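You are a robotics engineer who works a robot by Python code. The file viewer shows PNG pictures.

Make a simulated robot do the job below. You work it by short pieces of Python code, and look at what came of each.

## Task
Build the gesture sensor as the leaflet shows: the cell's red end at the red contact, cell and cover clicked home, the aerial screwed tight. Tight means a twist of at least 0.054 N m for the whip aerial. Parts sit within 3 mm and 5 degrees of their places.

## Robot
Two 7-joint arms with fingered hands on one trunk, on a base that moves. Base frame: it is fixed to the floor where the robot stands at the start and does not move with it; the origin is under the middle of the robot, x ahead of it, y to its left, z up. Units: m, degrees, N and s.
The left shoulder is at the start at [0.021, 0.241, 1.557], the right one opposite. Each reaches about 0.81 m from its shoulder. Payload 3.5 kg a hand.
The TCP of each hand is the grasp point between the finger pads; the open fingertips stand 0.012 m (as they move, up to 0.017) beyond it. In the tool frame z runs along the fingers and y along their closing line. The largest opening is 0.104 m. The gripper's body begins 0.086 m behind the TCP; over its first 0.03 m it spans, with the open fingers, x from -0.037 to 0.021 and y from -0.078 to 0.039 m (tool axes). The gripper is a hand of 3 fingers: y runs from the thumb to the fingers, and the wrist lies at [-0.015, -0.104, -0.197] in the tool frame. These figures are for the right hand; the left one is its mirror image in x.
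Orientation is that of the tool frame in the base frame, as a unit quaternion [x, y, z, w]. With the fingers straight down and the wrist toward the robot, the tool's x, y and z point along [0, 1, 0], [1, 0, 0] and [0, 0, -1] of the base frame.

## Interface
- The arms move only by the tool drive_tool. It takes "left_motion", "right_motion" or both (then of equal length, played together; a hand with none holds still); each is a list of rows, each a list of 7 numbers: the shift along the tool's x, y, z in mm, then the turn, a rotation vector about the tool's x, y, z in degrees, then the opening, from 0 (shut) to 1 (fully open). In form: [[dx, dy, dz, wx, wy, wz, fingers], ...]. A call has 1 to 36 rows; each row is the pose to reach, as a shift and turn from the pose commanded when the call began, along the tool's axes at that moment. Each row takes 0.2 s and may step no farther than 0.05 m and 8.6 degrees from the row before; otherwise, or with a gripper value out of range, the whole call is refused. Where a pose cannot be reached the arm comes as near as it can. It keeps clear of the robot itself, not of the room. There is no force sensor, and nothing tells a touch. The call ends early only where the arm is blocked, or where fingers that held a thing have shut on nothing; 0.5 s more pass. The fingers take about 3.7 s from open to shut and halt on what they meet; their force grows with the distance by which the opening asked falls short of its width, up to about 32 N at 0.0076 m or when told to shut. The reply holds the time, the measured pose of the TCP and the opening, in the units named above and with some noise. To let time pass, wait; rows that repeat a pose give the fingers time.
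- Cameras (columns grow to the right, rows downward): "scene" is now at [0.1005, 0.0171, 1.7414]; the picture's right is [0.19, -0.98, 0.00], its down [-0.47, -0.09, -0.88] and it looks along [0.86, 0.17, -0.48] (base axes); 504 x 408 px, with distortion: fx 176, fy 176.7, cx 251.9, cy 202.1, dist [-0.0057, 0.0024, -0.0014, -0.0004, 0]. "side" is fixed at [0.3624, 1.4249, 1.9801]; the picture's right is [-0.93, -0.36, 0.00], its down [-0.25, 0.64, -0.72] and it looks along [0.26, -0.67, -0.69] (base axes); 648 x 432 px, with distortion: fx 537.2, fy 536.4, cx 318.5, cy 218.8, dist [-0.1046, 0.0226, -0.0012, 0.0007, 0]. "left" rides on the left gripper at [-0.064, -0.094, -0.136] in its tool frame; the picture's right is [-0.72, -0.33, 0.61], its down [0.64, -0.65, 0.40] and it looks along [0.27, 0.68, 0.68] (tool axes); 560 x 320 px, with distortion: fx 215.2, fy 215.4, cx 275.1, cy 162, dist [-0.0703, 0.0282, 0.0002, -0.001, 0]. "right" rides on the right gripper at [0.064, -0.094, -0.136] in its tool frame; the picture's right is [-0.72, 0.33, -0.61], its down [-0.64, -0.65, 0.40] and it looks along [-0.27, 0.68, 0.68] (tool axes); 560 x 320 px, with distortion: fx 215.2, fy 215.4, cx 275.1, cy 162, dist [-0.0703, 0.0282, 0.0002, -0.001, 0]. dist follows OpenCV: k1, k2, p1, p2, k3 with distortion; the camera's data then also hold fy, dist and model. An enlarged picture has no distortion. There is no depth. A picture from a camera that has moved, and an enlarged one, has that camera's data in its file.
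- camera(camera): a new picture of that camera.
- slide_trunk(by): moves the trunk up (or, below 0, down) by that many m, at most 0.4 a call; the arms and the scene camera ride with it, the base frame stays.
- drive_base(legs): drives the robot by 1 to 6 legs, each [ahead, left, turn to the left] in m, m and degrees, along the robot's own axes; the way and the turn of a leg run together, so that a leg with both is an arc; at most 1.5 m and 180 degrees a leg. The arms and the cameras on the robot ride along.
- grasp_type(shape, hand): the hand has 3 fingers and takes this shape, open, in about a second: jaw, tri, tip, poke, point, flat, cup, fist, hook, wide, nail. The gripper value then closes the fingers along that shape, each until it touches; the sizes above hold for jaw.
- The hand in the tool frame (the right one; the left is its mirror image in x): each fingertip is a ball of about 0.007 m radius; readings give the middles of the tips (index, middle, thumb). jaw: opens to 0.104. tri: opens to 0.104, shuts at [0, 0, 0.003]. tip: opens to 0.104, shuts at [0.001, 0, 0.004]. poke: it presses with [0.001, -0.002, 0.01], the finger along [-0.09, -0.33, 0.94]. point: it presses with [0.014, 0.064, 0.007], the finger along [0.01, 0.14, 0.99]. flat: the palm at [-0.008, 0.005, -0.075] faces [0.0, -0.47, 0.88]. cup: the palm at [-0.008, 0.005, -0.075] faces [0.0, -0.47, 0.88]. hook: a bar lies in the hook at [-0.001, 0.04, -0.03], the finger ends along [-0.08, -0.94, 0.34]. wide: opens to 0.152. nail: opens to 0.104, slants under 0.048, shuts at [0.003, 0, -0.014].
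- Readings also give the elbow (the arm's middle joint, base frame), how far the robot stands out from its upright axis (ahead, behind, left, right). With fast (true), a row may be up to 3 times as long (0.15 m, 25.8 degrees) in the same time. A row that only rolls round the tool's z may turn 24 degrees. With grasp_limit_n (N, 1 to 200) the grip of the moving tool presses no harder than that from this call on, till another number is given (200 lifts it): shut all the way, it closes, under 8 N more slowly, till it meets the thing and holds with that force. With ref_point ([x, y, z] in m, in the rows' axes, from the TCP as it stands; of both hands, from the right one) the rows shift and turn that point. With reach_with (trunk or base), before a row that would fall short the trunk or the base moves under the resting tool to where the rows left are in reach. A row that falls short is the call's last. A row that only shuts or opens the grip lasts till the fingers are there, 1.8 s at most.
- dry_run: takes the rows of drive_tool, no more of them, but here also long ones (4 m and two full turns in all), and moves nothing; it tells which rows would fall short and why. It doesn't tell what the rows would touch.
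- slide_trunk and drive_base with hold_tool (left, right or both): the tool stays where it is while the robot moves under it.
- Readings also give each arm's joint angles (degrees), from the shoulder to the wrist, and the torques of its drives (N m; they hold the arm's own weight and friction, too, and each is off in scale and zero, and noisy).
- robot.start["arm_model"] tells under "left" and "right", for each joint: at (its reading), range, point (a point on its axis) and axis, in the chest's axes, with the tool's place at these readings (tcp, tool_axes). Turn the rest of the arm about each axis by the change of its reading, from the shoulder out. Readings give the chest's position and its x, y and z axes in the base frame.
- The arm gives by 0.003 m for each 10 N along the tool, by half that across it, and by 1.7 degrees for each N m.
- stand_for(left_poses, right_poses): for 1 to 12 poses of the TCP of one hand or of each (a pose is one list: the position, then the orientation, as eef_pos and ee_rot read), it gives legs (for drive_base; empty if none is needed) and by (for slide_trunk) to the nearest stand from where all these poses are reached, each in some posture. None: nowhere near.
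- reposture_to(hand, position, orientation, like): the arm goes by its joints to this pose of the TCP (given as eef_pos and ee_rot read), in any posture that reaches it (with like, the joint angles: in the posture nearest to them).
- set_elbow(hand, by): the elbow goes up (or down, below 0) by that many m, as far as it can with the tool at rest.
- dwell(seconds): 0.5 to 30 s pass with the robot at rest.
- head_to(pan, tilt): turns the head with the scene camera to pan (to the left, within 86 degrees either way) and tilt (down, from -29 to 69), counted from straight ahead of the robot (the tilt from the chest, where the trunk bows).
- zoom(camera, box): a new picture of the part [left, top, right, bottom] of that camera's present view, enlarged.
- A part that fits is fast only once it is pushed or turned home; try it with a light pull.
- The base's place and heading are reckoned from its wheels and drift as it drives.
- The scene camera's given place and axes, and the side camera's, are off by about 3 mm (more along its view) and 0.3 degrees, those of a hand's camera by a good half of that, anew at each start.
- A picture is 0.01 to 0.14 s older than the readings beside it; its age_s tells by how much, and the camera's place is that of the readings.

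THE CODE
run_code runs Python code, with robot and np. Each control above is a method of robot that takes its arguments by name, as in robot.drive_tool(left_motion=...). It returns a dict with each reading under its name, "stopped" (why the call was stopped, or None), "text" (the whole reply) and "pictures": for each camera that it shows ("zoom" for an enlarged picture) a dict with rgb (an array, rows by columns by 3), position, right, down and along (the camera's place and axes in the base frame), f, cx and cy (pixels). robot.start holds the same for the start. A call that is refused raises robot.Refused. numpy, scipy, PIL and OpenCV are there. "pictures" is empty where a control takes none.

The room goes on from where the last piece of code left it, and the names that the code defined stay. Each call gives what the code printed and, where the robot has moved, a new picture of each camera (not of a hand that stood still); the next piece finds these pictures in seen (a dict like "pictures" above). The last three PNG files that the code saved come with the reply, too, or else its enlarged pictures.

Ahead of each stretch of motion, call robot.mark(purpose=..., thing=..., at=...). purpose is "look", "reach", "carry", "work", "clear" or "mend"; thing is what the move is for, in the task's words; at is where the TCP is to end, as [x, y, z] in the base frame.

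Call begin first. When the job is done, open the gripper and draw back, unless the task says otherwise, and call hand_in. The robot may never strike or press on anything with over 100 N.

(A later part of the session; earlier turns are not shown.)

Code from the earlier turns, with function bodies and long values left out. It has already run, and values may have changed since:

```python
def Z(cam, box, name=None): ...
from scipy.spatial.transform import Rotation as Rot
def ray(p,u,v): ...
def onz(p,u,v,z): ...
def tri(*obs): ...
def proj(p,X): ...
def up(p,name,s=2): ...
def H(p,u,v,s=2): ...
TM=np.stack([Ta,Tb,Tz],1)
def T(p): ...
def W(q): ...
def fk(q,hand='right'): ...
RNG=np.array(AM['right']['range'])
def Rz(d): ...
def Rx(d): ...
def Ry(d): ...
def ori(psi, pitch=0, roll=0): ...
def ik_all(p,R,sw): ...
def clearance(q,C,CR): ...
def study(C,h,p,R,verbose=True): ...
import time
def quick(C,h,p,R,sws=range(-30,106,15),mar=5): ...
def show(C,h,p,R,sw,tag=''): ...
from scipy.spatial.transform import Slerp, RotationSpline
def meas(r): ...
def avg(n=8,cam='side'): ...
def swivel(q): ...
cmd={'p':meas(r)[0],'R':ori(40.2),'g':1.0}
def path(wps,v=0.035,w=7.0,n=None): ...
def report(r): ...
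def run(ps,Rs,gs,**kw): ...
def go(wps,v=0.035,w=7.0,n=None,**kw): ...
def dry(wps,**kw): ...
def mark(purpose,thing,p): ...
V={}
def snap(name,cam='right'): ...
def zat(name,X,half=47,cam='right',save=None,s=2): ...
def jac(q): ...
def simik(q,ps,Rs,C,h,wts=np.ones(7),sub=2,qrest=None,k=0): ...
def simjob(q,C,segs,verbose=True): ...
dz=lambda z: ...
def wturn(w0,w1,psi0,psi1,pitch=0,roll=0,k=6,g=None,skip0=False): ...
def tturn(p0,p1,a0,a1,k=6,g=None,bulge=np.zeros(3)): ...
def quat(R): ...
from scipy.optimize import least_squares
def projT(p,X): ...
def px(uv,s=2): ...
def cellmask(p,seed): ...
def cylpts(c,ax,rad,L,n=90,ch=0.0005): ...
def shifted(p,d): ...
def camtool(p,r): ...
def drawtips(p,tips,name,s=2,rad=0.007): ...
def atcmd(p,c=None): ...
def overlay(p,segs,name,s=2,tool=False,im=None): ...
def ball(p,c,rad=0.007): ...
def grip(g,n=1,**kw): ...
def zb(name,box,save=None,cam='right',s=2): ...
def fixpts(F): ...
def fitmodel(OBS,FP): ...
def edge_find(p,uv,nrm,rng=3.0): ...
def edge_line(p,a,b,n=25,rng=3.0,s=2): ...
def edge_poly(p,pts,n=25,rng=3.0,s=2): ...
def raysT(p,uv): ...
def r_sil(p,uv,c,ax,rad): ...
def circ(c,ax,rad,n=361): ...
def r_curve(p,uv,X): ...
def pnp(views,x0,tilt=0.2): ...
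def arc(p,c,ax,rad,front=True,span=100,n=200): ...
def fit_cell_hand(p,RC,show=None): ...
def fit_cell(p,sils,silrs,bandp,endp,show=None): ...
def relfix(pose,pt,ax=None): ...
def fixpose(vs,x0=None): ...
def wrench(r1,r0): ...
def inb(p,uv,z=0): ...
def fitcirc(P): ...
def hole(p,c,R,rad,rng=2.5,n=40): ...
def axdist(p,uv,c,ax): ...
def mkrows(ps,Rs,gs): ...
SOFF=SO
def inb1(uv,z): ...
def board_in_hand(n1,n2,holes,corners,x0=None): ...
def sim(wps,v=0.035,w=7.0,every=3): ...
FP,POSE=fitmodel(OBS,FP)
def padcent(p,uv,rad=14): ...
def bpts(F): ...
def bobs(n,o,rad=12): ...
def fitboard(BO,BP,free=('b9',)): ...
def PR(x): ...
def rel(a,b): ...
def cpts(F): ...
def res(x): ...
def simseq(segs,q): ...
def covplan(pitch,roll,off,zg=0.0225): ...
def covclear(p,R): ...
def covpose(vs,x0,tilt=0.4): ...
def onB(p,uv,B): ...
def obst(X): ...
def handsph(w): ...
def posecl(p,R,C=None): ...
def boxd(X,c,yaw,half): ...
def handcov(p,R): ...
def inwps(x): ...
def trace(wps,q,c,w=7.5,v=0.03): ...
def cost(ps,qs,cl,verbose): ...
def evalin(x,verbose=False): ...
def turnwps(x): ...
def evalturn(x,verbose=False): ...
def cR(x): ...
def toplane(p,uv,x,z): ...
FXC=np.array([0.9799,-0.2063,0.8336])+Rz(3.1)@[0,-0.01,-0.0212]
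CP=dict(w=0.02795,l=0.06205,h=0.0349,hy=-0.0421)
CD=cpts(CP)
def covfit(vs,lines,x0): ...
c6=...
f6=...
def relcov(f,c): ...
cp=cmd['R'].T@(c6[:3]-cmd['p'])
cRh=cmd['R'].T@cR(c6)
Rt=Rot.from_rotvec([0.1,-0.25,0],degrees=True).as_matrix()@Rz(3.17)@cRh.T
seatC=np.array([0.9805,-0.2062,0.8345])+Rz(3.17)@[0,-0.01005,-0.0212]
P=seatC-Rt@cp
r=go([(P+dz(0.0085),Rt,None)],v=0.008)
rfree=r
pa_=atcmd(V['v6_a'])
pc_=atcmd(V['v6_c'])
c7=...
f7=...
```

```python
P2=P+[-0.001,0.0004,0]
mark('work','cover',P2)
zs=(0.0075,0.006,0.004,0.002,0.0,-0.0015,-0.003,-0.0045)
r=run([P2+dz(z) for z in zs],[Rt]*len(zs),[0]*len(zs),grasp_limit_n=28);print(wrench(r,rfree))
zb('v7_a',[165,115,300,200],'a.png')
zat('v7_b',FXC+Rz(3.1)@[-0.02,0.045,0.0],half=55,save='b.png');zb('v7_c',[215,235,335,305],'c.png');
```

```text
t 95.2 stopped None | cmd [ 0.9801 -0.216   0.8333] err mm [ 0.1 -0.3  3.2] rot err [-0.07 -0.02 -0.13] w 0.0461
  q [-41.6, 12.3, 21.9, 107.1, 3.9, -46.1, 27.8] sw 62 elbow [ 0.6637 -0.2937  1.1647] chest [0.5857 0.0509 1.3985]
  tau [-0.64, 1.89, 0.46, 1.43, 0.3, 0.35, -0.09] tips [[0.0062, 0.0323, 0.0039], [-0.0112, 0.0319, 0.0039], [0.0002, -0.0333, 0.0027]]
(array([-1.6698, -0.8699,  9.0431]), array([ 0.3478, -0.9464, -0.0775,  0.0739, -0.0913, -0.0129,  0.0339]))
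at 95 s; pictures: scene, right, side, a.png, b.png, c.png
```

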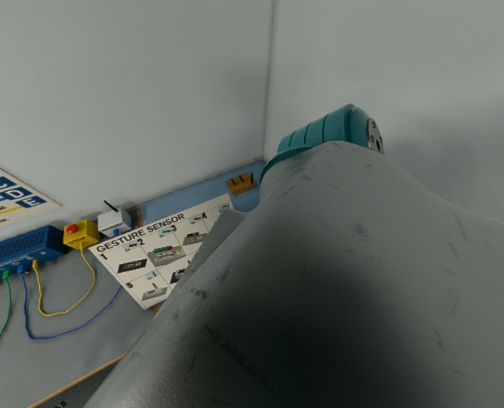

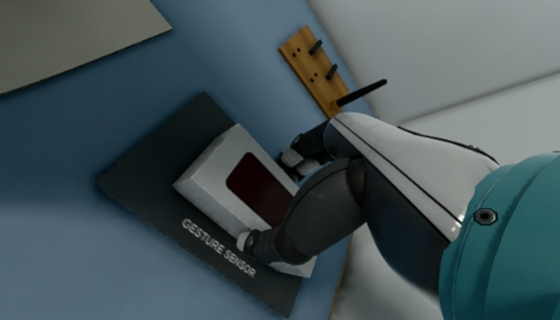

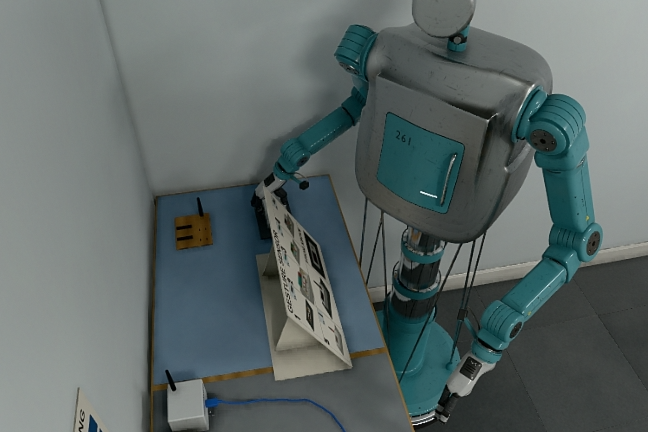

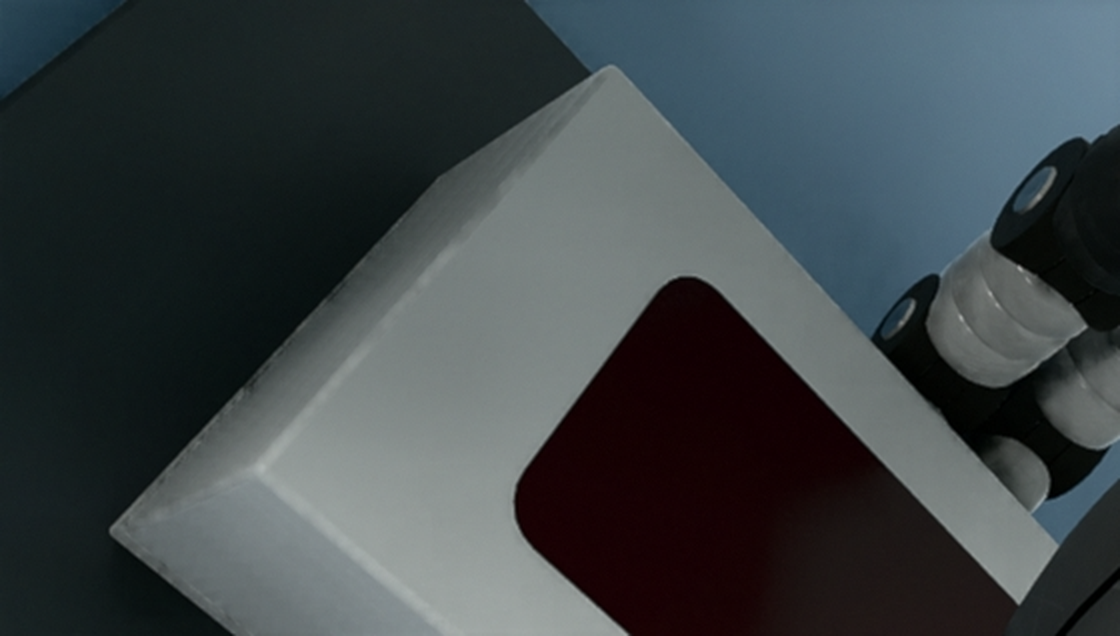

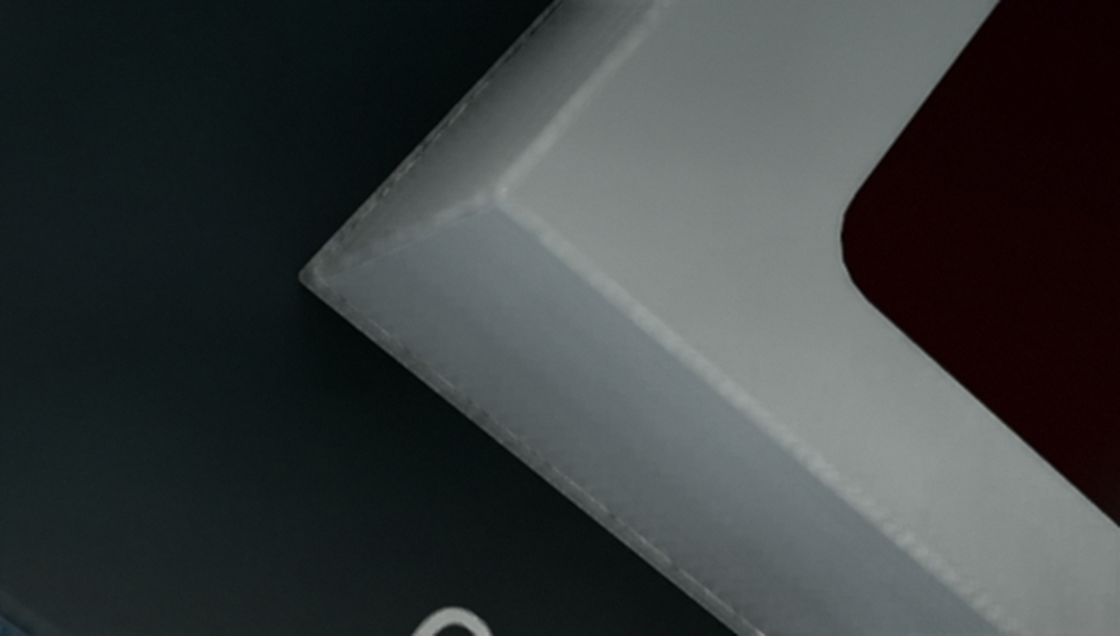

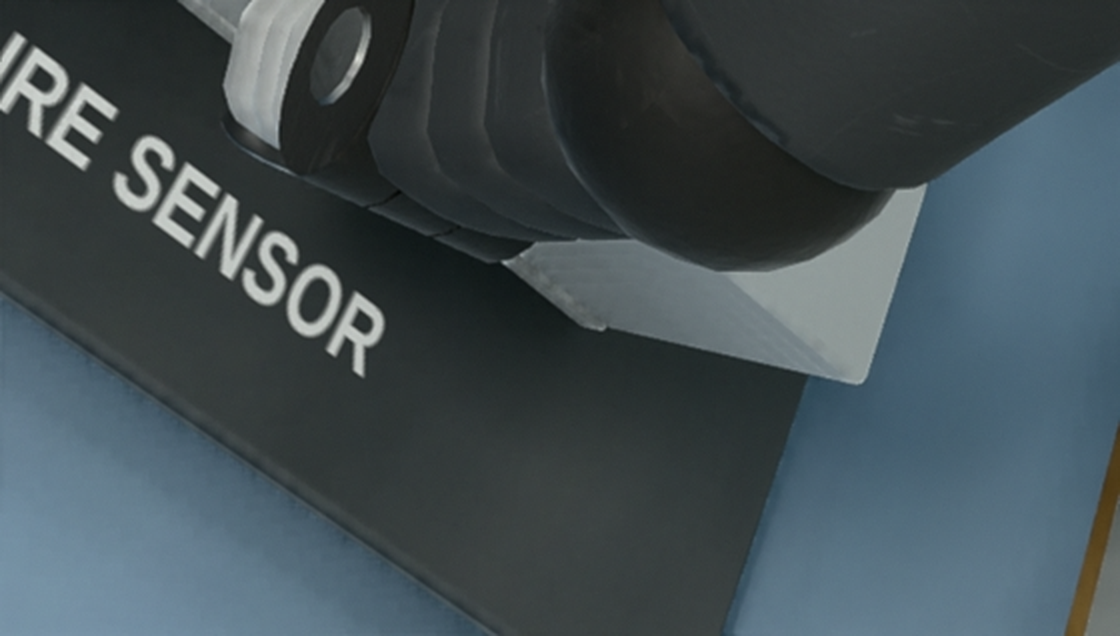

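```python
P2=P2+[-0.0003,0,0]
zs=(-0.006,-0.0075,-0.0085)
r=run([P2+dz(z) for z in zs],[Rt]*len(zs),[0]*len(zs));print(wrench(r,rfree))
zb('v8_a',[165,115,300,200],'a.png');zb('v8_c',[215,235,335,305])
zs=(-0.005,-0.002,0.0,0.0013)
r=run([P2+dz(z) for z in zs],[Rt]*len(zs),[0]*len(zs));print(wrench(r,rfree))
zb('v9_a',[165,115,300,200],'b.png');zb('v9_c',[215,235,335,305],'c.png');
```

```text
t 96.0 stopped None | cmd [ 0.9798 -0.216   0.8293] err mm [1.3 0.  8. ] rot err [-0.11 -0.18 -0.11] w 0.0464
  q [-41.4, 12.3, 21.9, 106.9, 3.7, -46.0, 27.8] sw 61 elbow [ 0.6635 -0.2942  1.1644] chest [0.5843 0.0506 1.3988]
  tau [-0.42, 0.52, -0.83, -0.13, 0.55, 0.07, -0.1] tips [[0.0047, 0.0316, 0.0044], [-0.0112, 0.0319, 0.0039], [0.0005, -0.0337, 0.003]]
(array([-2.0028, -1.4099, 15.515 ]), array([ 0.9676, -1.2858, -0.1498,  0.1312, -0.1253, -0.0299,  0.0169]))
t 97.0 stopped None | cmd [ 0.9798 -0.216   0.8391] err mm [ 0.4 -0.7 -1.1] rot err [-0.03  0.13 -0.14] w 0.0464
  q [-41.8, 12.2, 22.0, 107.6, 4.0, -46.4, 27.8] sw 61 elbow [ 0.665  -0.2946  1.1665] chest [0.5858 0.0508 1.3971]
  tau [-1.75, 2.56, 1.28, 4.39, 0.1, 0.15, -0.21] tips [[0.006, 0.0327, 0.0037], [-0.0112, 0.0319, 0.0039], [-0.0003, -0.0329, 0.0028]]
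(array([ 4.4255, -0.3004, -6.409 ]), array([ 0.3379, -0.8284, -0.4732,  0.1817, -0.1567,  0.0044, -0.0408]))
at 97 s; pictures: scene, side, a.png, b.png, c.png
```

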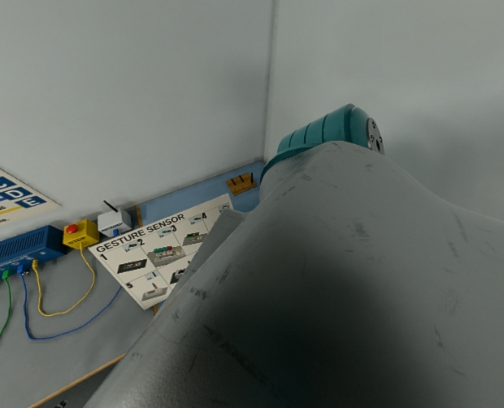

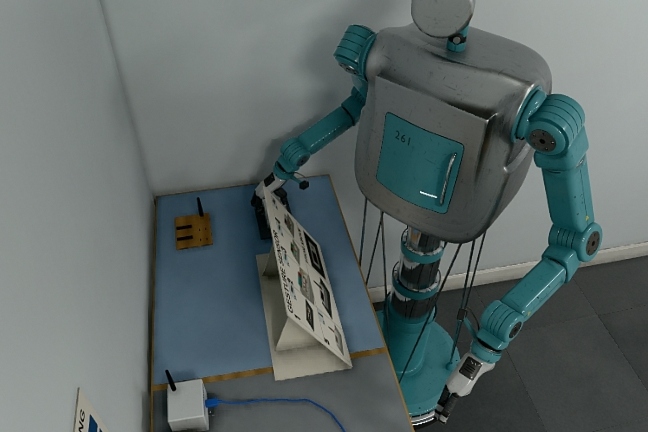

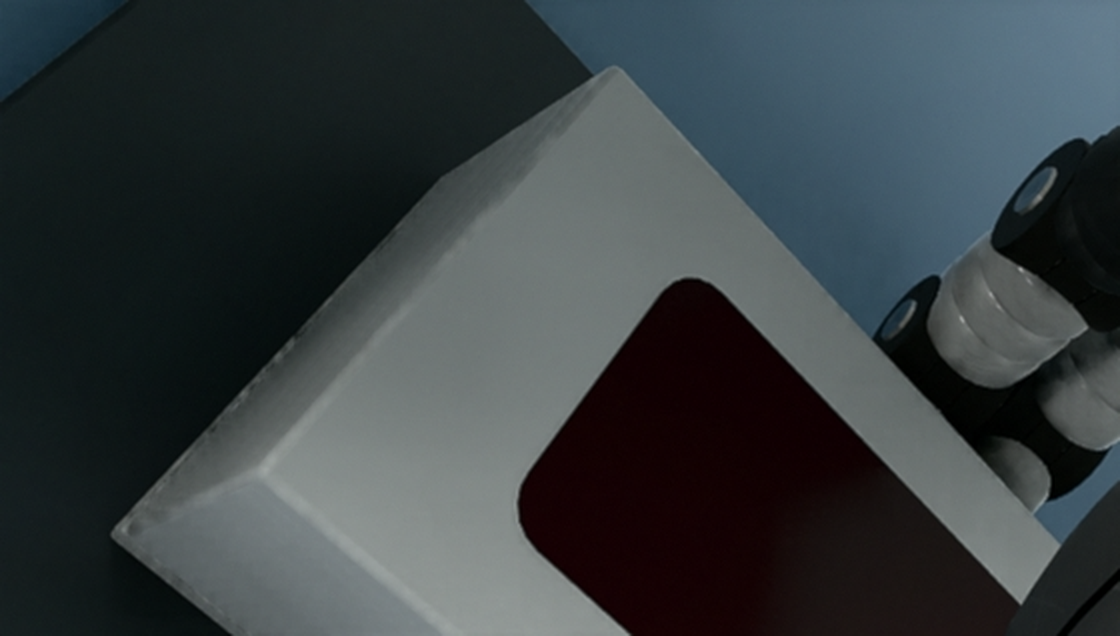

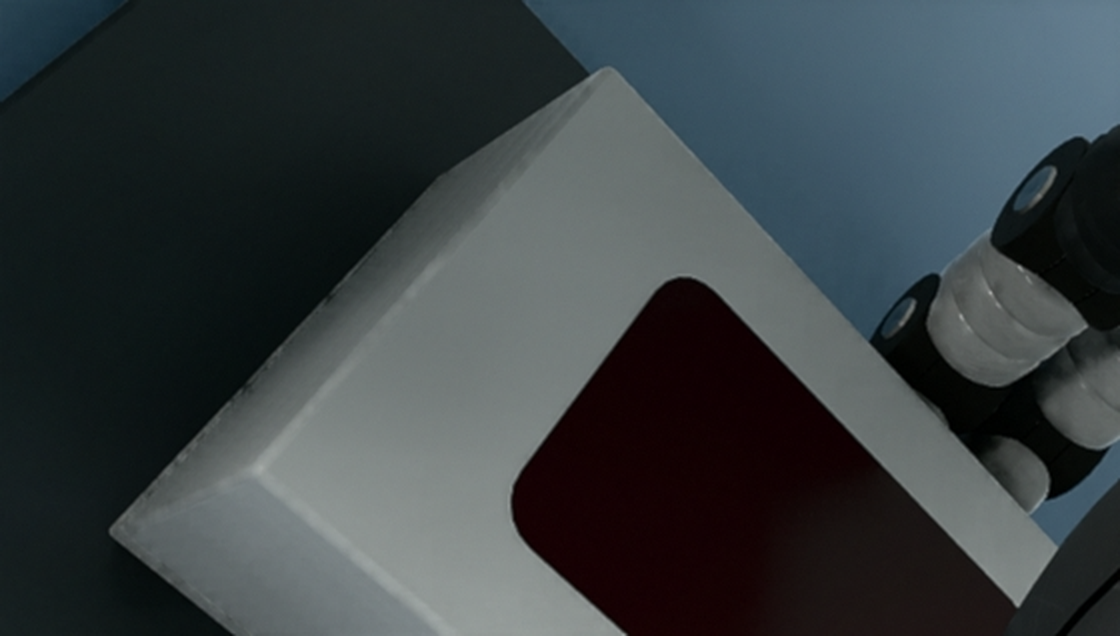

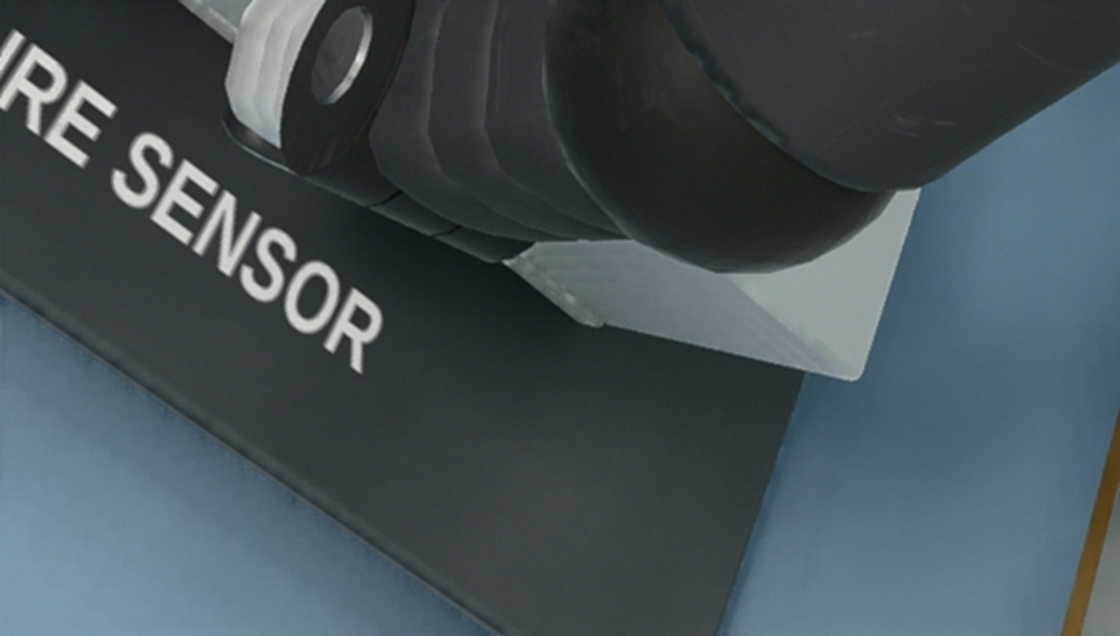

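```python
UP=np.array([0.992,-0.21,0.895])
mark('clear','cover',UP)
r=run([P2,P2+dz(0.004),P2+dz(0.014),P2+dz(0.028),P2+[0.002,0.001,0.042],P2+[0.007,0.003,0.052],UP],[Rt]*4+list(Slerp([0,1],Rot.from_matrix([Rt,ori(3)]))([0.35,0.75,1]).as_matrix()),[0.66,0.68,0.72,0.77,0.82,0.87,0.92])
mark('reach','aerial',(1.202,-0.232,0.835))
r=robot.grasp_type(shape='tri',hand='right');cmd['g']=1.0;report(r)
snap('a0');zat('a0_aer',(1.203,-0.232,0.845),half=60,save='a.png');zat('a0_side',np.array([1.203,-0.232,0.848])-SOFF,half=30,cam='side',save='b.png');zat('a0_cov',FXC+dz(0.03),half=130,save='c.png');
```

```text
t 98.7 stopped None | cmd [ 0.992 -0.21   0.895] err mm [ 0.6  0.6 -0.3] rot err [0.04 0.16 0.08] w 0.0959
  q [-49.6, 12.0, 27.1, 117.6, 11.9, -40.0, 28.7] sw 70 elbow [ 0.6431 -0.3139  1.1934] chest [0.5863 0.0495 1.3974]
  tau [-1.1, 3.59, 2.07, 3.55, -0.03, 0.47, -0.2] tips [[0.0065, 0.0558, 0.0037], [-0.0111, 0.0545, 0.0042], [0.0001, -0.0553, 0.0032]]
t 99.6 stopped None | cmd [ 0.992 -0.21   0.895] err mm [ 0.7  0.6 -0.4] rot err [-0.06  0.1   0.08] w 0.098
  q [-49.6, 12.0, 27.0, 117.6, 11.9, -40.0, 28.7] sw 70 elbow [ 0.6416 -0.3128  1.194 ] chest [0.5864 0.0496 1.3974]
  tau [-1.76, 2.5, 2.04, 3.66, 0.08, 0.49, -0.17] tips [[0.0095, 0.0549, 0.0045], [-0.0092, 0.0582, 0.0043], [-0.0005, -0.0595, 0.0028]]
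at 101 s; pictures: scene, right, side, a.png, b.png, c.png
```

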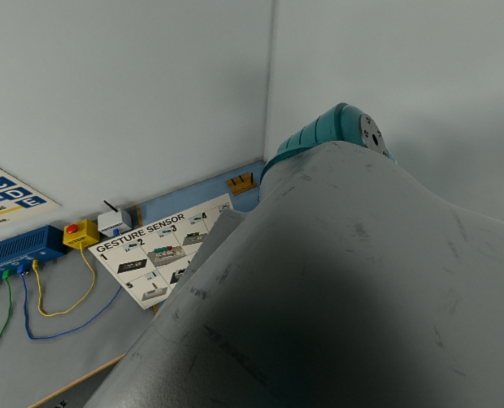

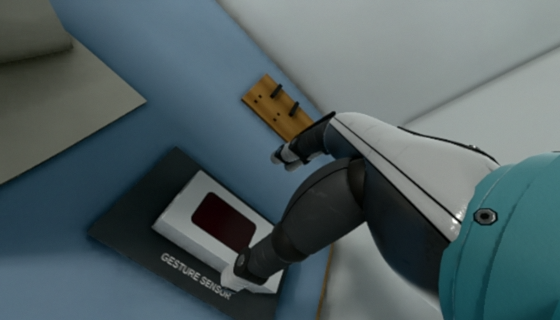

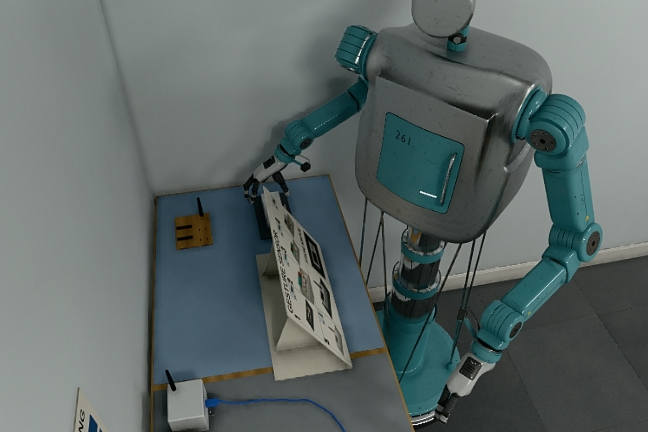

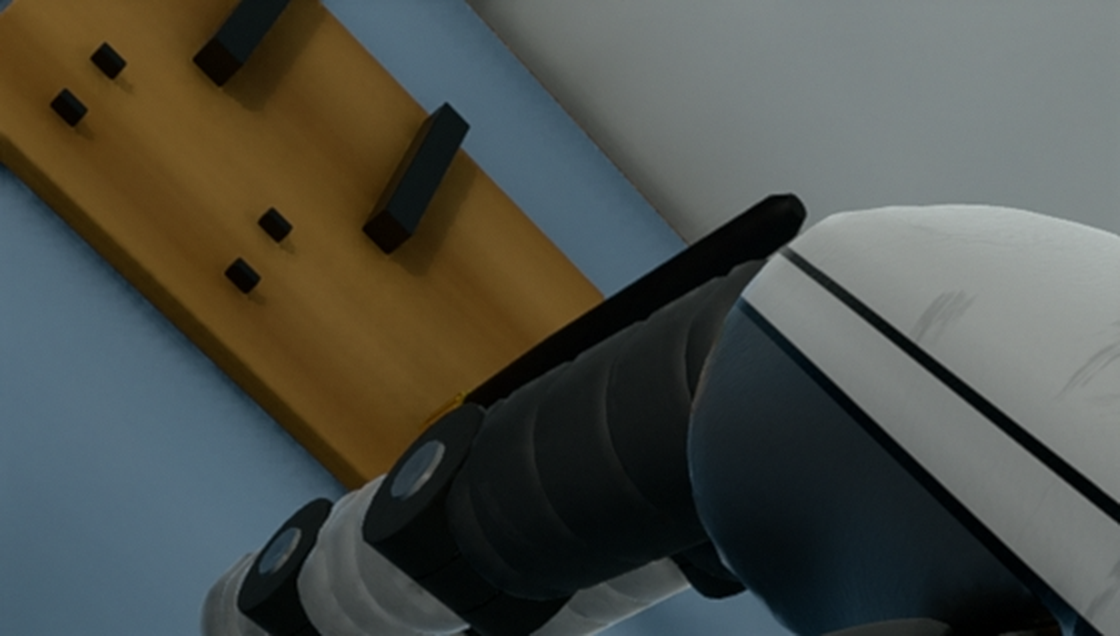

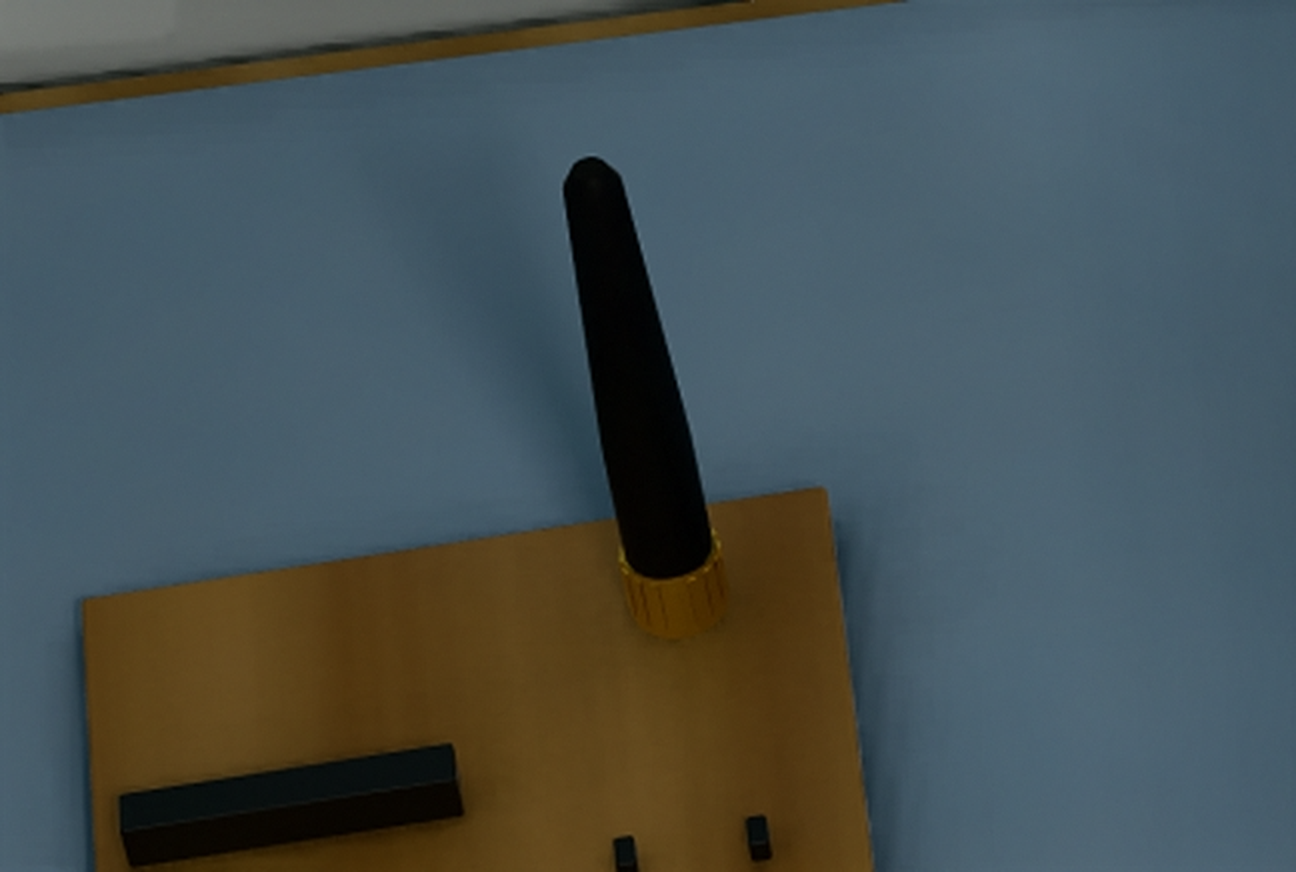

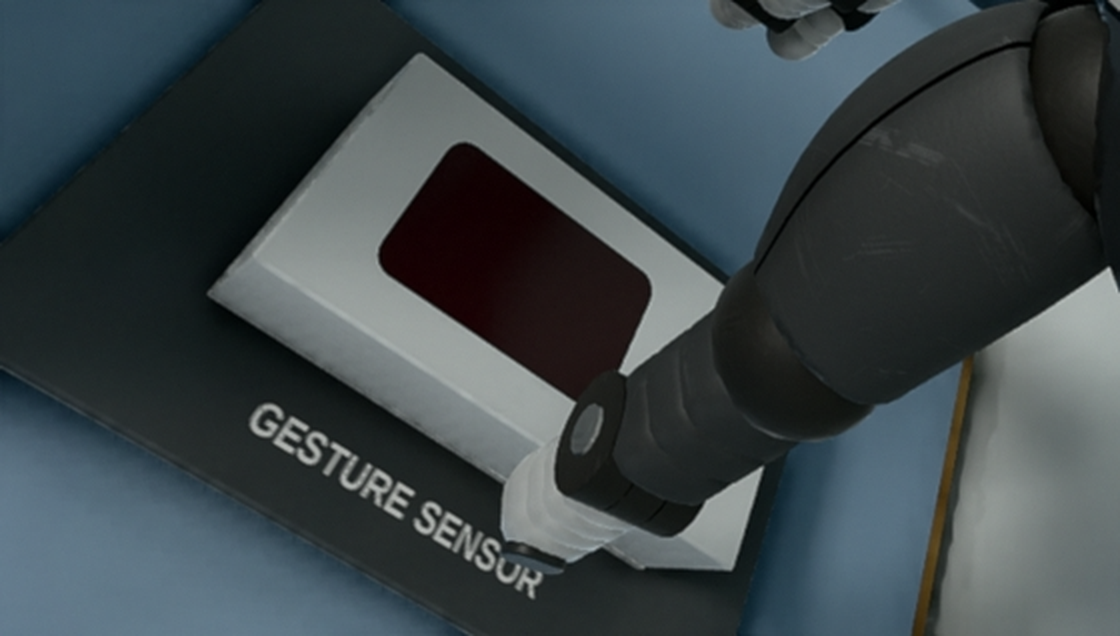

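```python
pas=shifted(V['a0_side'],SOFF)
X,e=tri(H(atcmd(V['a0_aer']),800,202),H(pas,590,168));AT=T(X);print('top',AT,e)
print('foot',T(onz(*H(pas,676,601),0.8052)))
for v,ul,ur in ((190,563,624),(300,580,654),(400,595,681),(440,601,691),(500,613,703),(545,621,712),(590,623,726)):
    el=edge_find(pas,px([(ul,v)]),np.array([[1.,0]]))[0];er=edge_find(pas,px([(ur,v)]),np.array([[1.,0]]))[0]
    a=onB(pas,(el[0]+0.5)*2-0.5,AT[1]);b=onB(pas,(er[0]+0.5)*2-0.5,AT[1]);print('h %.1f A %.4f dia %.1f'%(((a+b)[2]/2-0.8052)*1000,(a+b)[0]/2,abs(a[0]-b[0])*1000))
STUD=np.array([0.9797,-0.2061,0.8338])+Rz(3.15)@[0,-0.0521,0.0208];print('stud top',STUD)
# wall from the hand camera: floor/wall line
CRr=TM.T@np.array(r['chest axes']).T;q0=np.array(r['right_joint angles']);C0=cmd['p']-CRr@fk(q0)[0];HAND=handsph(0.035)
AG=np.r_[AT[:2],0.8365]
def seq(dzt,psi0,psi1,sw=None):
    global C0
    keep=C0.copy();c=dict(cmd);q=q0
    for nm,wps in (('in',[((1.10,-0.222,0.918),None,None),(AG+dz(0.085),ori(3),None),(AG,None,None)]),('T',None),('carry',[(STUD+dz(0.05),ori(psi0),None),(STUD+dz(0.028),None,None)]),('screw',[(None,ori(a),None) for a in np.linspace(psi0,psi1,4)[1:]]),('back',[(None,ori(a),None) for a in np.linspace(psi1,psi0,4)[1:]])):
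        if nm=='T': C0=C0+dz(dzt);c['p']=c['p']+dz(dzt);continue
        ps,Rs,qs=trace(wps,q,c);q=qs[-1];c.update(p=ps[-1],R=Rs[-1]);m=np.minimum(qs-RNG[:,0],RNG[:,1]-qs).min(0)
        print('  ',nm,np.round(q).astype(int),'sw %.0f..%.0f'%(min(map(swivel,qs)),max(map(swivel,qs))),np.round(np.min([clearance(x,C0,CRr) for x in qs],0)*1000),'margin %.0f j%d'%(m.min(),m.argmin()+1),'maxstep',np.abs(np.diff(qs,axis=0)).max().round())
    C0=keep
for dzt,p0_,p1_ in ((0.09,30,-140),(0.11,30,-140),(0.125,35,-145)):
    print(dzt,p0_,p1_);seq(dzt,p0_,p1_)
```

```text
top [ 1.2046 -0.2396  0.8954] [0.0013340065429993393, 0.0013340065429991545]
foot [ 1.2054 -0.2429  0.8052]
h 84.3 A 1.2046 dia 8.5
h 63.1 A 1.2046 dia 10.6
h 43.4 A 1.2045 dia 12.3
h 35.5 A 1.2046 dia 13.0
h 23.4 A 1.2046 dia 13.0
h 14.3 A 1.2044 dia 13.3
h 5.2 A 1.2048 dia 13.7
stud top [ 0.9826 -0.2581  0.8546]
0.09 30 -140
   in [-13  38  14  65  34 -30  16] sw 62..68 [ 12. 105.  92.] margin 17 j1 maxstep 7.0
   carry [-49  41   1  82  39   2  10] sw 64..121 [-39. 121. 125.] margin 12 j1 maxstep 9.0
   screw [ 33  -6 100  70 -73 -72 111] sw -58..117 [-28. 245.  39.] margin -1 j2 maxstep 9.0
   back [-49  42  -1  82  58   3  -7] sw -58..123 [-33. 247.  39.] margin -1 j2 maxstep 10.0
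0.11 30 -140
   in [-13  38  14  65  34 -30  16] sw 62..68 [ 12. 105.  92.] margin 17 j1 maxstep 7.0
   carry [-44  41  -5  75  39   6  10] sw 64..123 [-33. 121. 127.] margin 15 j1 maxstep 9.0
   screw [ 36  -2 109  63 -81 -65 113] sw -68..119 [-21. 245.  41.] margin 0 j2 maxstep 9.0
   back [-43  45  -9  75  61   8  -7] sw -68..128 [-27. 247.  41.] margin -0 j2 maxstep 12.0
0.125 35 -145
   in [-13  38  14  65  34 -30  16] sw 62..68 [ 12. 105.  92.] margin 17 j1 maxstep 7.0
   carry [-38  46 -17  69  42  13  12] sw 65..132 [-33. 121. 130.] margin 17 j1 maxstep 9.0
   screw [ 40   5 123  55 -94 -59 121] sw -83..129 [-20. 244.  42.] margin 1 j2 maxstep 11.0
   back [-34  52 -30  69  66  19  -4] sw -82..144 [-21. 244.  42.] margin 1 j2 maxstep 22.0
at 101 s; pictures: none, as the robot has not moved
```

```python
def stroke(dC,sw,psi0,psi1,pitch=0,verbose=False):
    C=C0+dC;p=STUD+dz(0.028);psis=np.arange(psi0,psi1-1,-10.)
    qs=ik_all(CRr.T@(p-C),CRr.T@ori(psi0,pitch),sw)
    if not qs: return None
    if any(not ik_all(CRr.T@(p-C),CRr.T@ori(a,pitch),0) for a in psis[-6:]): return None
    qs=simik(qs[0],[CRr.T@(p-C)]*len(psis),[CRr.T@ori(a,pitch) for a in psis],np.zeros(3),0)
    cl=np.array([clearance(x,C,CRr) for x in qs]);m=np.minimum(qs-RNG[:,0],RNG[:,1]-qs).min(0)
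    if verbose:
        for a,q,c in zip(psis,qs,cl): print(a,np.round(q).astype(int),round(swivel(q)),np.round(c*1000),fk(q)[2][3])
    return cl.min(0),m,[swivel(x) for x in qs],qs
t0=time.time();rows=[]
for dA in (0,-0.06,-0.12):
  for dB in (0,0.06):
    for dzt in (0.03,0.06,0.09,0.12):
        for sw in (20,40,60,80):
            o=stroke(np.array([dA,dB,dzt]),sw,30,-140)
            if o and o[0].min()>0.015 and o[1].min()>6: print(dA,dB,dzt,sw,np.round(o[0]*1000),'margin %.0f j%d'%(o[1].min(),o[1].argmin()+1),'sw %.0f..%.0f'%(min(o[2]),max(o[2])),'q4min %.0f'%o[3][:,3].min())
print(time.time()-t0)
```

```text
0 0.06 0.12 80 [ 34. 245.  37.] margin 8 j2 sw -86..89 q4min 55
-0.06 0 0.09 80 [ 16. 245.  45.] margin 6 j2 sw -65..80 q4min 53
-0.06 0 0.12 60 [ 34. 245.  48.] margin 8 j2 sw -87..60 q4min 38
-0.06 0 0.12 80 [ 19. 245.  50.] margin 9 j2 sw -65..88 q4min 38
-0.06 0.06 0.03 20 [ 34. 245.  28.] margin 10 j2 sw -91..20 q4min 68
-0.06 0.06 0.03 40 [ 34. 245.  24.] margin 9 j2 sw -69..40 q4min 68
-0.06 0.06 0.03 60 [ 34. 245.  28.] margin 10 j2 sw -52..60 q4min 68
-0.06 0.06 0.03 80 [ 34. 245.  35.] margin 13 j2 sw -39..81 q4min 68
-0.06 0.06 0.06 40 [ 34. 245.  30.] margin 11 j2 sw -76..40 q4min 59
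-0.06 0.06 0.06 60 [ 34. 245.  33.] margin 11 j2 sw -59..60 q4min 59
-0.06 0.06 0.06 80 [ 34. 245.  38.] margin 13 j2 sw -45..83 q4min 59
-0.06 0.06 0.09 40 [ 34. 245.  38.] margin 13 j2 sw -85..40 q4min 47
-0.06 0.06 0.09 60 [ 34. 245.  39.] margin 13 j2 sw -65..60 q4min 47
-0.06 0.06 0.09 80 [ 34. 245.  42.] margin 14 j2 sw -51..92 q4min 47
-0.06 0.06 0.12 40 [ 34. 245.  44.] margin 11 j3 sw -91..40 q4min 28
-0.06 0.06 0.12 60 [ 34. 245.  44.] margin 16 j2 sw -71..62 q4min 28
-0.12 0 0.03 20 [ 34. 245.  42.] margin 9 j2 sw -77..20 q4min 52
-0.12 0 0.03 40 [ 34. 245.  44.] margin 10 j2 sw -61..40 q4min 52
-0.12 0 0.03 60 [ 29. 245.  48.] margin 14 j2 sw -47..60 q4min 52
-0.12 0 0.06 20 [ 34. 245.  46.] margin 11 j2 sw -83..20 q4min 39
-0.12 0 0.06 40 [ 34. 245.  48.] margin 12 j2 sw -67..40 q4min 39
-0.12 0 0.06 60 [ 34. 245.  51.] margin 14 j2 sw -53..60 q4min 39
-0.12 0.06 0.03 20 [ 34. 245.  36.] margin 17 j2 sw -74..20 q4min 47
-0.12 0.06 0.03 40 [ 34. 245.  39.] margin 18 j2 sw -56..40 q4min 47
-0.12 0.06 0.03 60 [ 34. 245.  45.] margin 21 j2 sw -40..60 q4min 47
-0.12 0.06 0.03 80 [ 34. 245.  51.] margin 24 j6 sw -26..85 q4min 47
-0.12 0.06 0.06 20 [ 34. 245.  42.] margin 19 j2 sw -78..20 q4min 30
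-0.12 0.06 0.06 40 [ 34. 245.  44.] margin 19 j2 sw -60..40 q4min 30
-0.12 0.06 0.06 60 [ 34. 245.  48.] margin 21 j2 sw -44..61 q4min 30
-0.12 0.06 0.06 80 [ 34. 245.  52.] margin 25 j2 sw -31..92 q4min 30
2.5415306091308594
at 101 s; pictures: none, as the robot has not moved
```

```python
AG=np.array([1.2040,-0.2415,0.8370])
appr=[((1.10,-0.185,0.885),None,0.7),((1.19,-0.185,0.864),ori(0),0.48),(AG+[0,0.025,0.02],None,0.40),(AG+dz(0.014),None,0.36)]
def seq(dC,psi0,psi1):
    global C0
    keep=C0.copy();c=dict(cmd);q=q0
    for nm,wps in (('in',appr+[(AG,None,None)]),('T',None),('carry',[(STUD+dz(0.05),ori(psi0),None),(STUD+dz(0.028),None,None)]),('screw',[(None,ori(a),None) for a in np.linspace(psi0,psi1,4)[1:]]),('back',[(None,ori(a),None) for a in np.linspace(psi1,psi0,4)[1:]])):
        if nm=='T': C0=C0+dC;c['p']=c['p']+dC;continue
        ps,Rs,qs=trace(wps,q,c);q=qs[-1];c.update(p=ps[-1],R=Rs[-1]);m=np.minimum(qs-RNG[:,0],RNG[:,1]-qs).min(0)
        print('  ',nm,np.round(q).astype(int),'sw %.0f..%.0f'%(min(map(swivel,qs)),max(map(swivel,qs))),np.round(np.min([clearance(x,C0,CRr) for x in qs],0)*1000),'margin %.0f j%d'%(m.min(),m.argmin()+1),'maxstep',np.abs(np.diff(qs,axis=0)).max().round())
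    C0=keep
for dC in ((-0.11,0.06,0.045),(-0.12,0.08,0.04),(-0.11,0.1,0.04)):
    print(dC);seq(np.array(dC),30,-140)
ps,Rs,gs=path(appr,v=0.028)
for p,R,g in zip(ps,Rs,gs):
    Hs=handsph(g*0.104);X=p+Hs[:,:3]@R.T
    print(p,round(g,2),'aerial',round((np.sqrt((X[:,0]-1.2046)**2+(X[:,1]+0.2415)**2+np.maximum(0,X[:,2]-0.89)**2)-Hs[:,3]).min()*1000-6.5),'cover',round((boxd(X,FXC,3.1,[0.028,0.062,0.043])-Hs[:,3]).min()*1000))
```

```text
(-0.11, 0.06, 0.045)
   in [-12  35  18  66  30 -32  17] sw 48..68 [ 34. 106.  56.] margin 18 j1 maxstep 6.0
   carry [-37  70 -27  68  53  18  29] sw 62..147 [  8. 228.  59.] margin 10 j1 maxstep 27.0
   screw [ 27  18  74  45 -55 -88 119] sw -28..144 [ 16. 245.  50.] margin 20 j1 maxstep 19.0
   back [-39  42  21  68 106 -26 -64] sw -28..100 [ 25. 247.  50.] margin 23 j2 maxstep 27.0
(-0.12, 0.08, 0.04)
   in [-12  35  18  66  30 -32  17] sw 48..68 [ 34. 106.  56.] margin 18 j1 maxstep 6.0
   carry [-39  45  19  62 117 -27 -72] sw 62..111 [ 29. 237.  42.] margin 18 j1 maxstep 35.0
   screw [ 11  50 -18  39 226  89 -28] sw 79..146 [ 33. 245.  57.] margin -62 j5 maxstep 16.0
   back [-37  69 -25  62  39  21  43] sw 80..147 [ 31. 247.  57.] margin -62 j5 maxstep 74.0
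(-0.11, 0.1, 0.04)
   in [-12  35  18  66  30 -32  17] sw 48..68 [ 34. 106.  56.] margin 18 j1 maxstep 6.0
   carry [-40  44  22  59 120 -30 -78] sw 62..113 [ 34. 226.  21.] margin 17 j1 maxstep 43.0
   screw [  6  51 -15  40 227  88 -29] sw 81..146 [ 37. 245.  57.] margin -63 j5 maxstep 14.0
   back [-35  38  33  59 102 -37 -73] sw 81..147 [ 34. 247.  57.] margin -63 j5 maxstep 28.0
[ 0.998  -0.2076  0.8949] 0.98 aerial 132 cover 29
[ 1.0103 -0.2031  0.8945] 0.95 aerial 122 cover 27
[ 1.0292 -0.1968  0.8933] 0.89 aerial 107 cover 26
[ 1.0486 -0.1914  0.8914] 0.84 aerial 92 cover 24
[ 1.0685 -0.1875  0.8891] 0.78 aerial 77 cover 25
[ 1.0889 -0.1853  0.8865] 0.73 aerial 62 cover 38
[ 1.1103 -0.185   0.8835] 0.67 aerial 48 cover 57
[ 1.135  -0.185   0.8788] 0.62 aerial 35 cover 82
[ 1.1599 -0.185   0.873 ] 0.57 aerial 30 cover 106
[ 1.1809 -0.185   0.8671] 0.51 aerial 30 cover 128
[ 1.1953 -0.1889  0.8621] 0.46 aerial 30 cover 143
[ 1.204  -0.2148  0.8574] 0.4 aerial 16 cover 152
[ 1.204  -0.232   0.8533] 0.37 aerial 10 cover 151
[ 1.204  -0.2415  0.851 ] 0.36 aerial 8 cover 151
at 101 s; pictures: none, as the robot has not moved
```

```python
qnow=q0.copy()
for sw in (30,40,50):
    q0=ik_all(CRr.T@(cmd['p']-C0),CRr.T@cmd['R'],sw)[0]
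    print(sw,q0,'elbow dz',(CRr@(fk(q0)[2][3]-fk(qnow)[2][3])));seq(np.array((-0.12,0.06,0.04)),30,-140)
q0=qnow
```

```text
30 [-29.5761 -13.75    50.2456 117.6151  25.8563 -51.6898 -17.4725] elbow dz [-0.0245  0.1434 -0.0614]
   in [  2  17  50  66  22 -43 -19] sw 6..28 [100. 106.  56.] margin 10 j2 maxstep 6.0
   carry [-21  23  51  67  69 -52 -65] sw 17..46 [ 34. 237.  60.] margin 40 j2 maxstep 11.0
   screw [ 37  19  94  42 -78 -80 117] sw -53..45 [ 37. 245.  42.] margin 18 j2 maxstep 10.0
   back [-21  23  52  67  68 -53 -66] sw -53..44 [ 34. 247.  42.] margin 18 j2 maxstep 9.0
40 [-35.6972  -8.1047  43.4172 117.6151  23.7669 -47.9711  -6.9774] elbow dz [-0.028   0.1049 -0.0492]
   in [ -2  20  42  66  25 -41 -11] sw 15..38 [100. 106.  56.] margin 15 j2 maxstep 6.0
   carry [-26  28  44  67  76 -46 -63] sw 27..59 [ 34. 237.  60.] margin 36 j1 maxstep 11.0
   screw [ 34  19  86  42 -69 -83 118] sw -44..57 [ 37. 245.  45.] margin 20 j2 maxstep 12.0
   back [-27  28  43  67  77 -45 -62] sw -43..58 [ 34. 247.  44.] margin 19 j2 maxstep 11.0
50 [-41.0522  -1.8178  37.2875 117.6151  20.625  -44.6212   4.3413] elbow dz [-0.025   0.0673 -0.0344]
   in [ -6  25  35  66  27 -38  -2] sw 26..48 [100. 106.  56.] margin 22 j2 maxstep 6.0
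   carry [-32  33  35  67  86 -38 -61] sw 38..72 [ 34. 237.  60.] margin 30 j1 maxstep 13.0
   screw [ 31  20  79  42 -61 -86 119] sw -35..72 [ 37. 245.  48.] margin 23 j2 maxstep 16.0
   back [-33  35  32  67  90 -36 -61] sw -34..76 [ 34. 247.  48.] margin 22 j2 maxstep 15.0
at 101 s; pictures: none, as the robot has not moved
```

```python
mark('reach','aerial',AG)
r=robot.set_elbow(hand='right',by=-0.038);report(r)
if np.linalg.norm(meas(r)[0]-cmd['p'])<0.004:
    ps,Rs,gs=path(appr,v=0.026)
    r=run(ps,Rs,gs)
snap('a1');zat('a1_aer',(1.2046,-0.2415,0.835),half=90,save='a.png');zat('a1_side',np.array([1.203,-0.24,0.848])-SOFF,half=36,cam='side',save='b.png');
```

```text
t 102.4 stopped None | cmd [ 0.992 -0.21   0.895] err mm [ 0.3  0.7 -0.7] rot err [0.08 0.31 0.13] w 0.0981
  q [-40.6, -2.3, 38.0, 117.5, 21.6, -45.2, 2.8] sw 49 elbow [ 0.6183 -0.2415  1.1599] chest [0.5863 0.0501 1.3973]
  tau [-1.56, 2.33, 1.63, 4.41, 0.13, 0.51, -0.16] tips [[0.0095, 0.0549, 0.0045], [-0.0091, 0.0589, 0.004], [-0.0005, -0.0595, 0.0028]]
t 106.0 stopped None | cmd [ 1.204  -0.2415  0.851 ] err mm [ 1.  -1.9  0.6] rot err [-0.3  -0.17  0.1 ] w 0.0368
  q [-11.6, 30.5, 27.3, 70.4, 28.3, -38.3, 9.0] sw 46 elbow [ 0.8358 -0.2685  1.1404] chest [0.5857 0.0506 1.3971]
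  tau [4.83, 8.88, 2.39, 3.8, 0.16, 0.54, -0.05] tips [[0.0077, 0.026, 0.0046], [-0.0095, 0.026, 0.0039], [0.0004, -0.0256, 0.0029]]
at 106 s; pictures: scene, right, side, a.png, b.png
```

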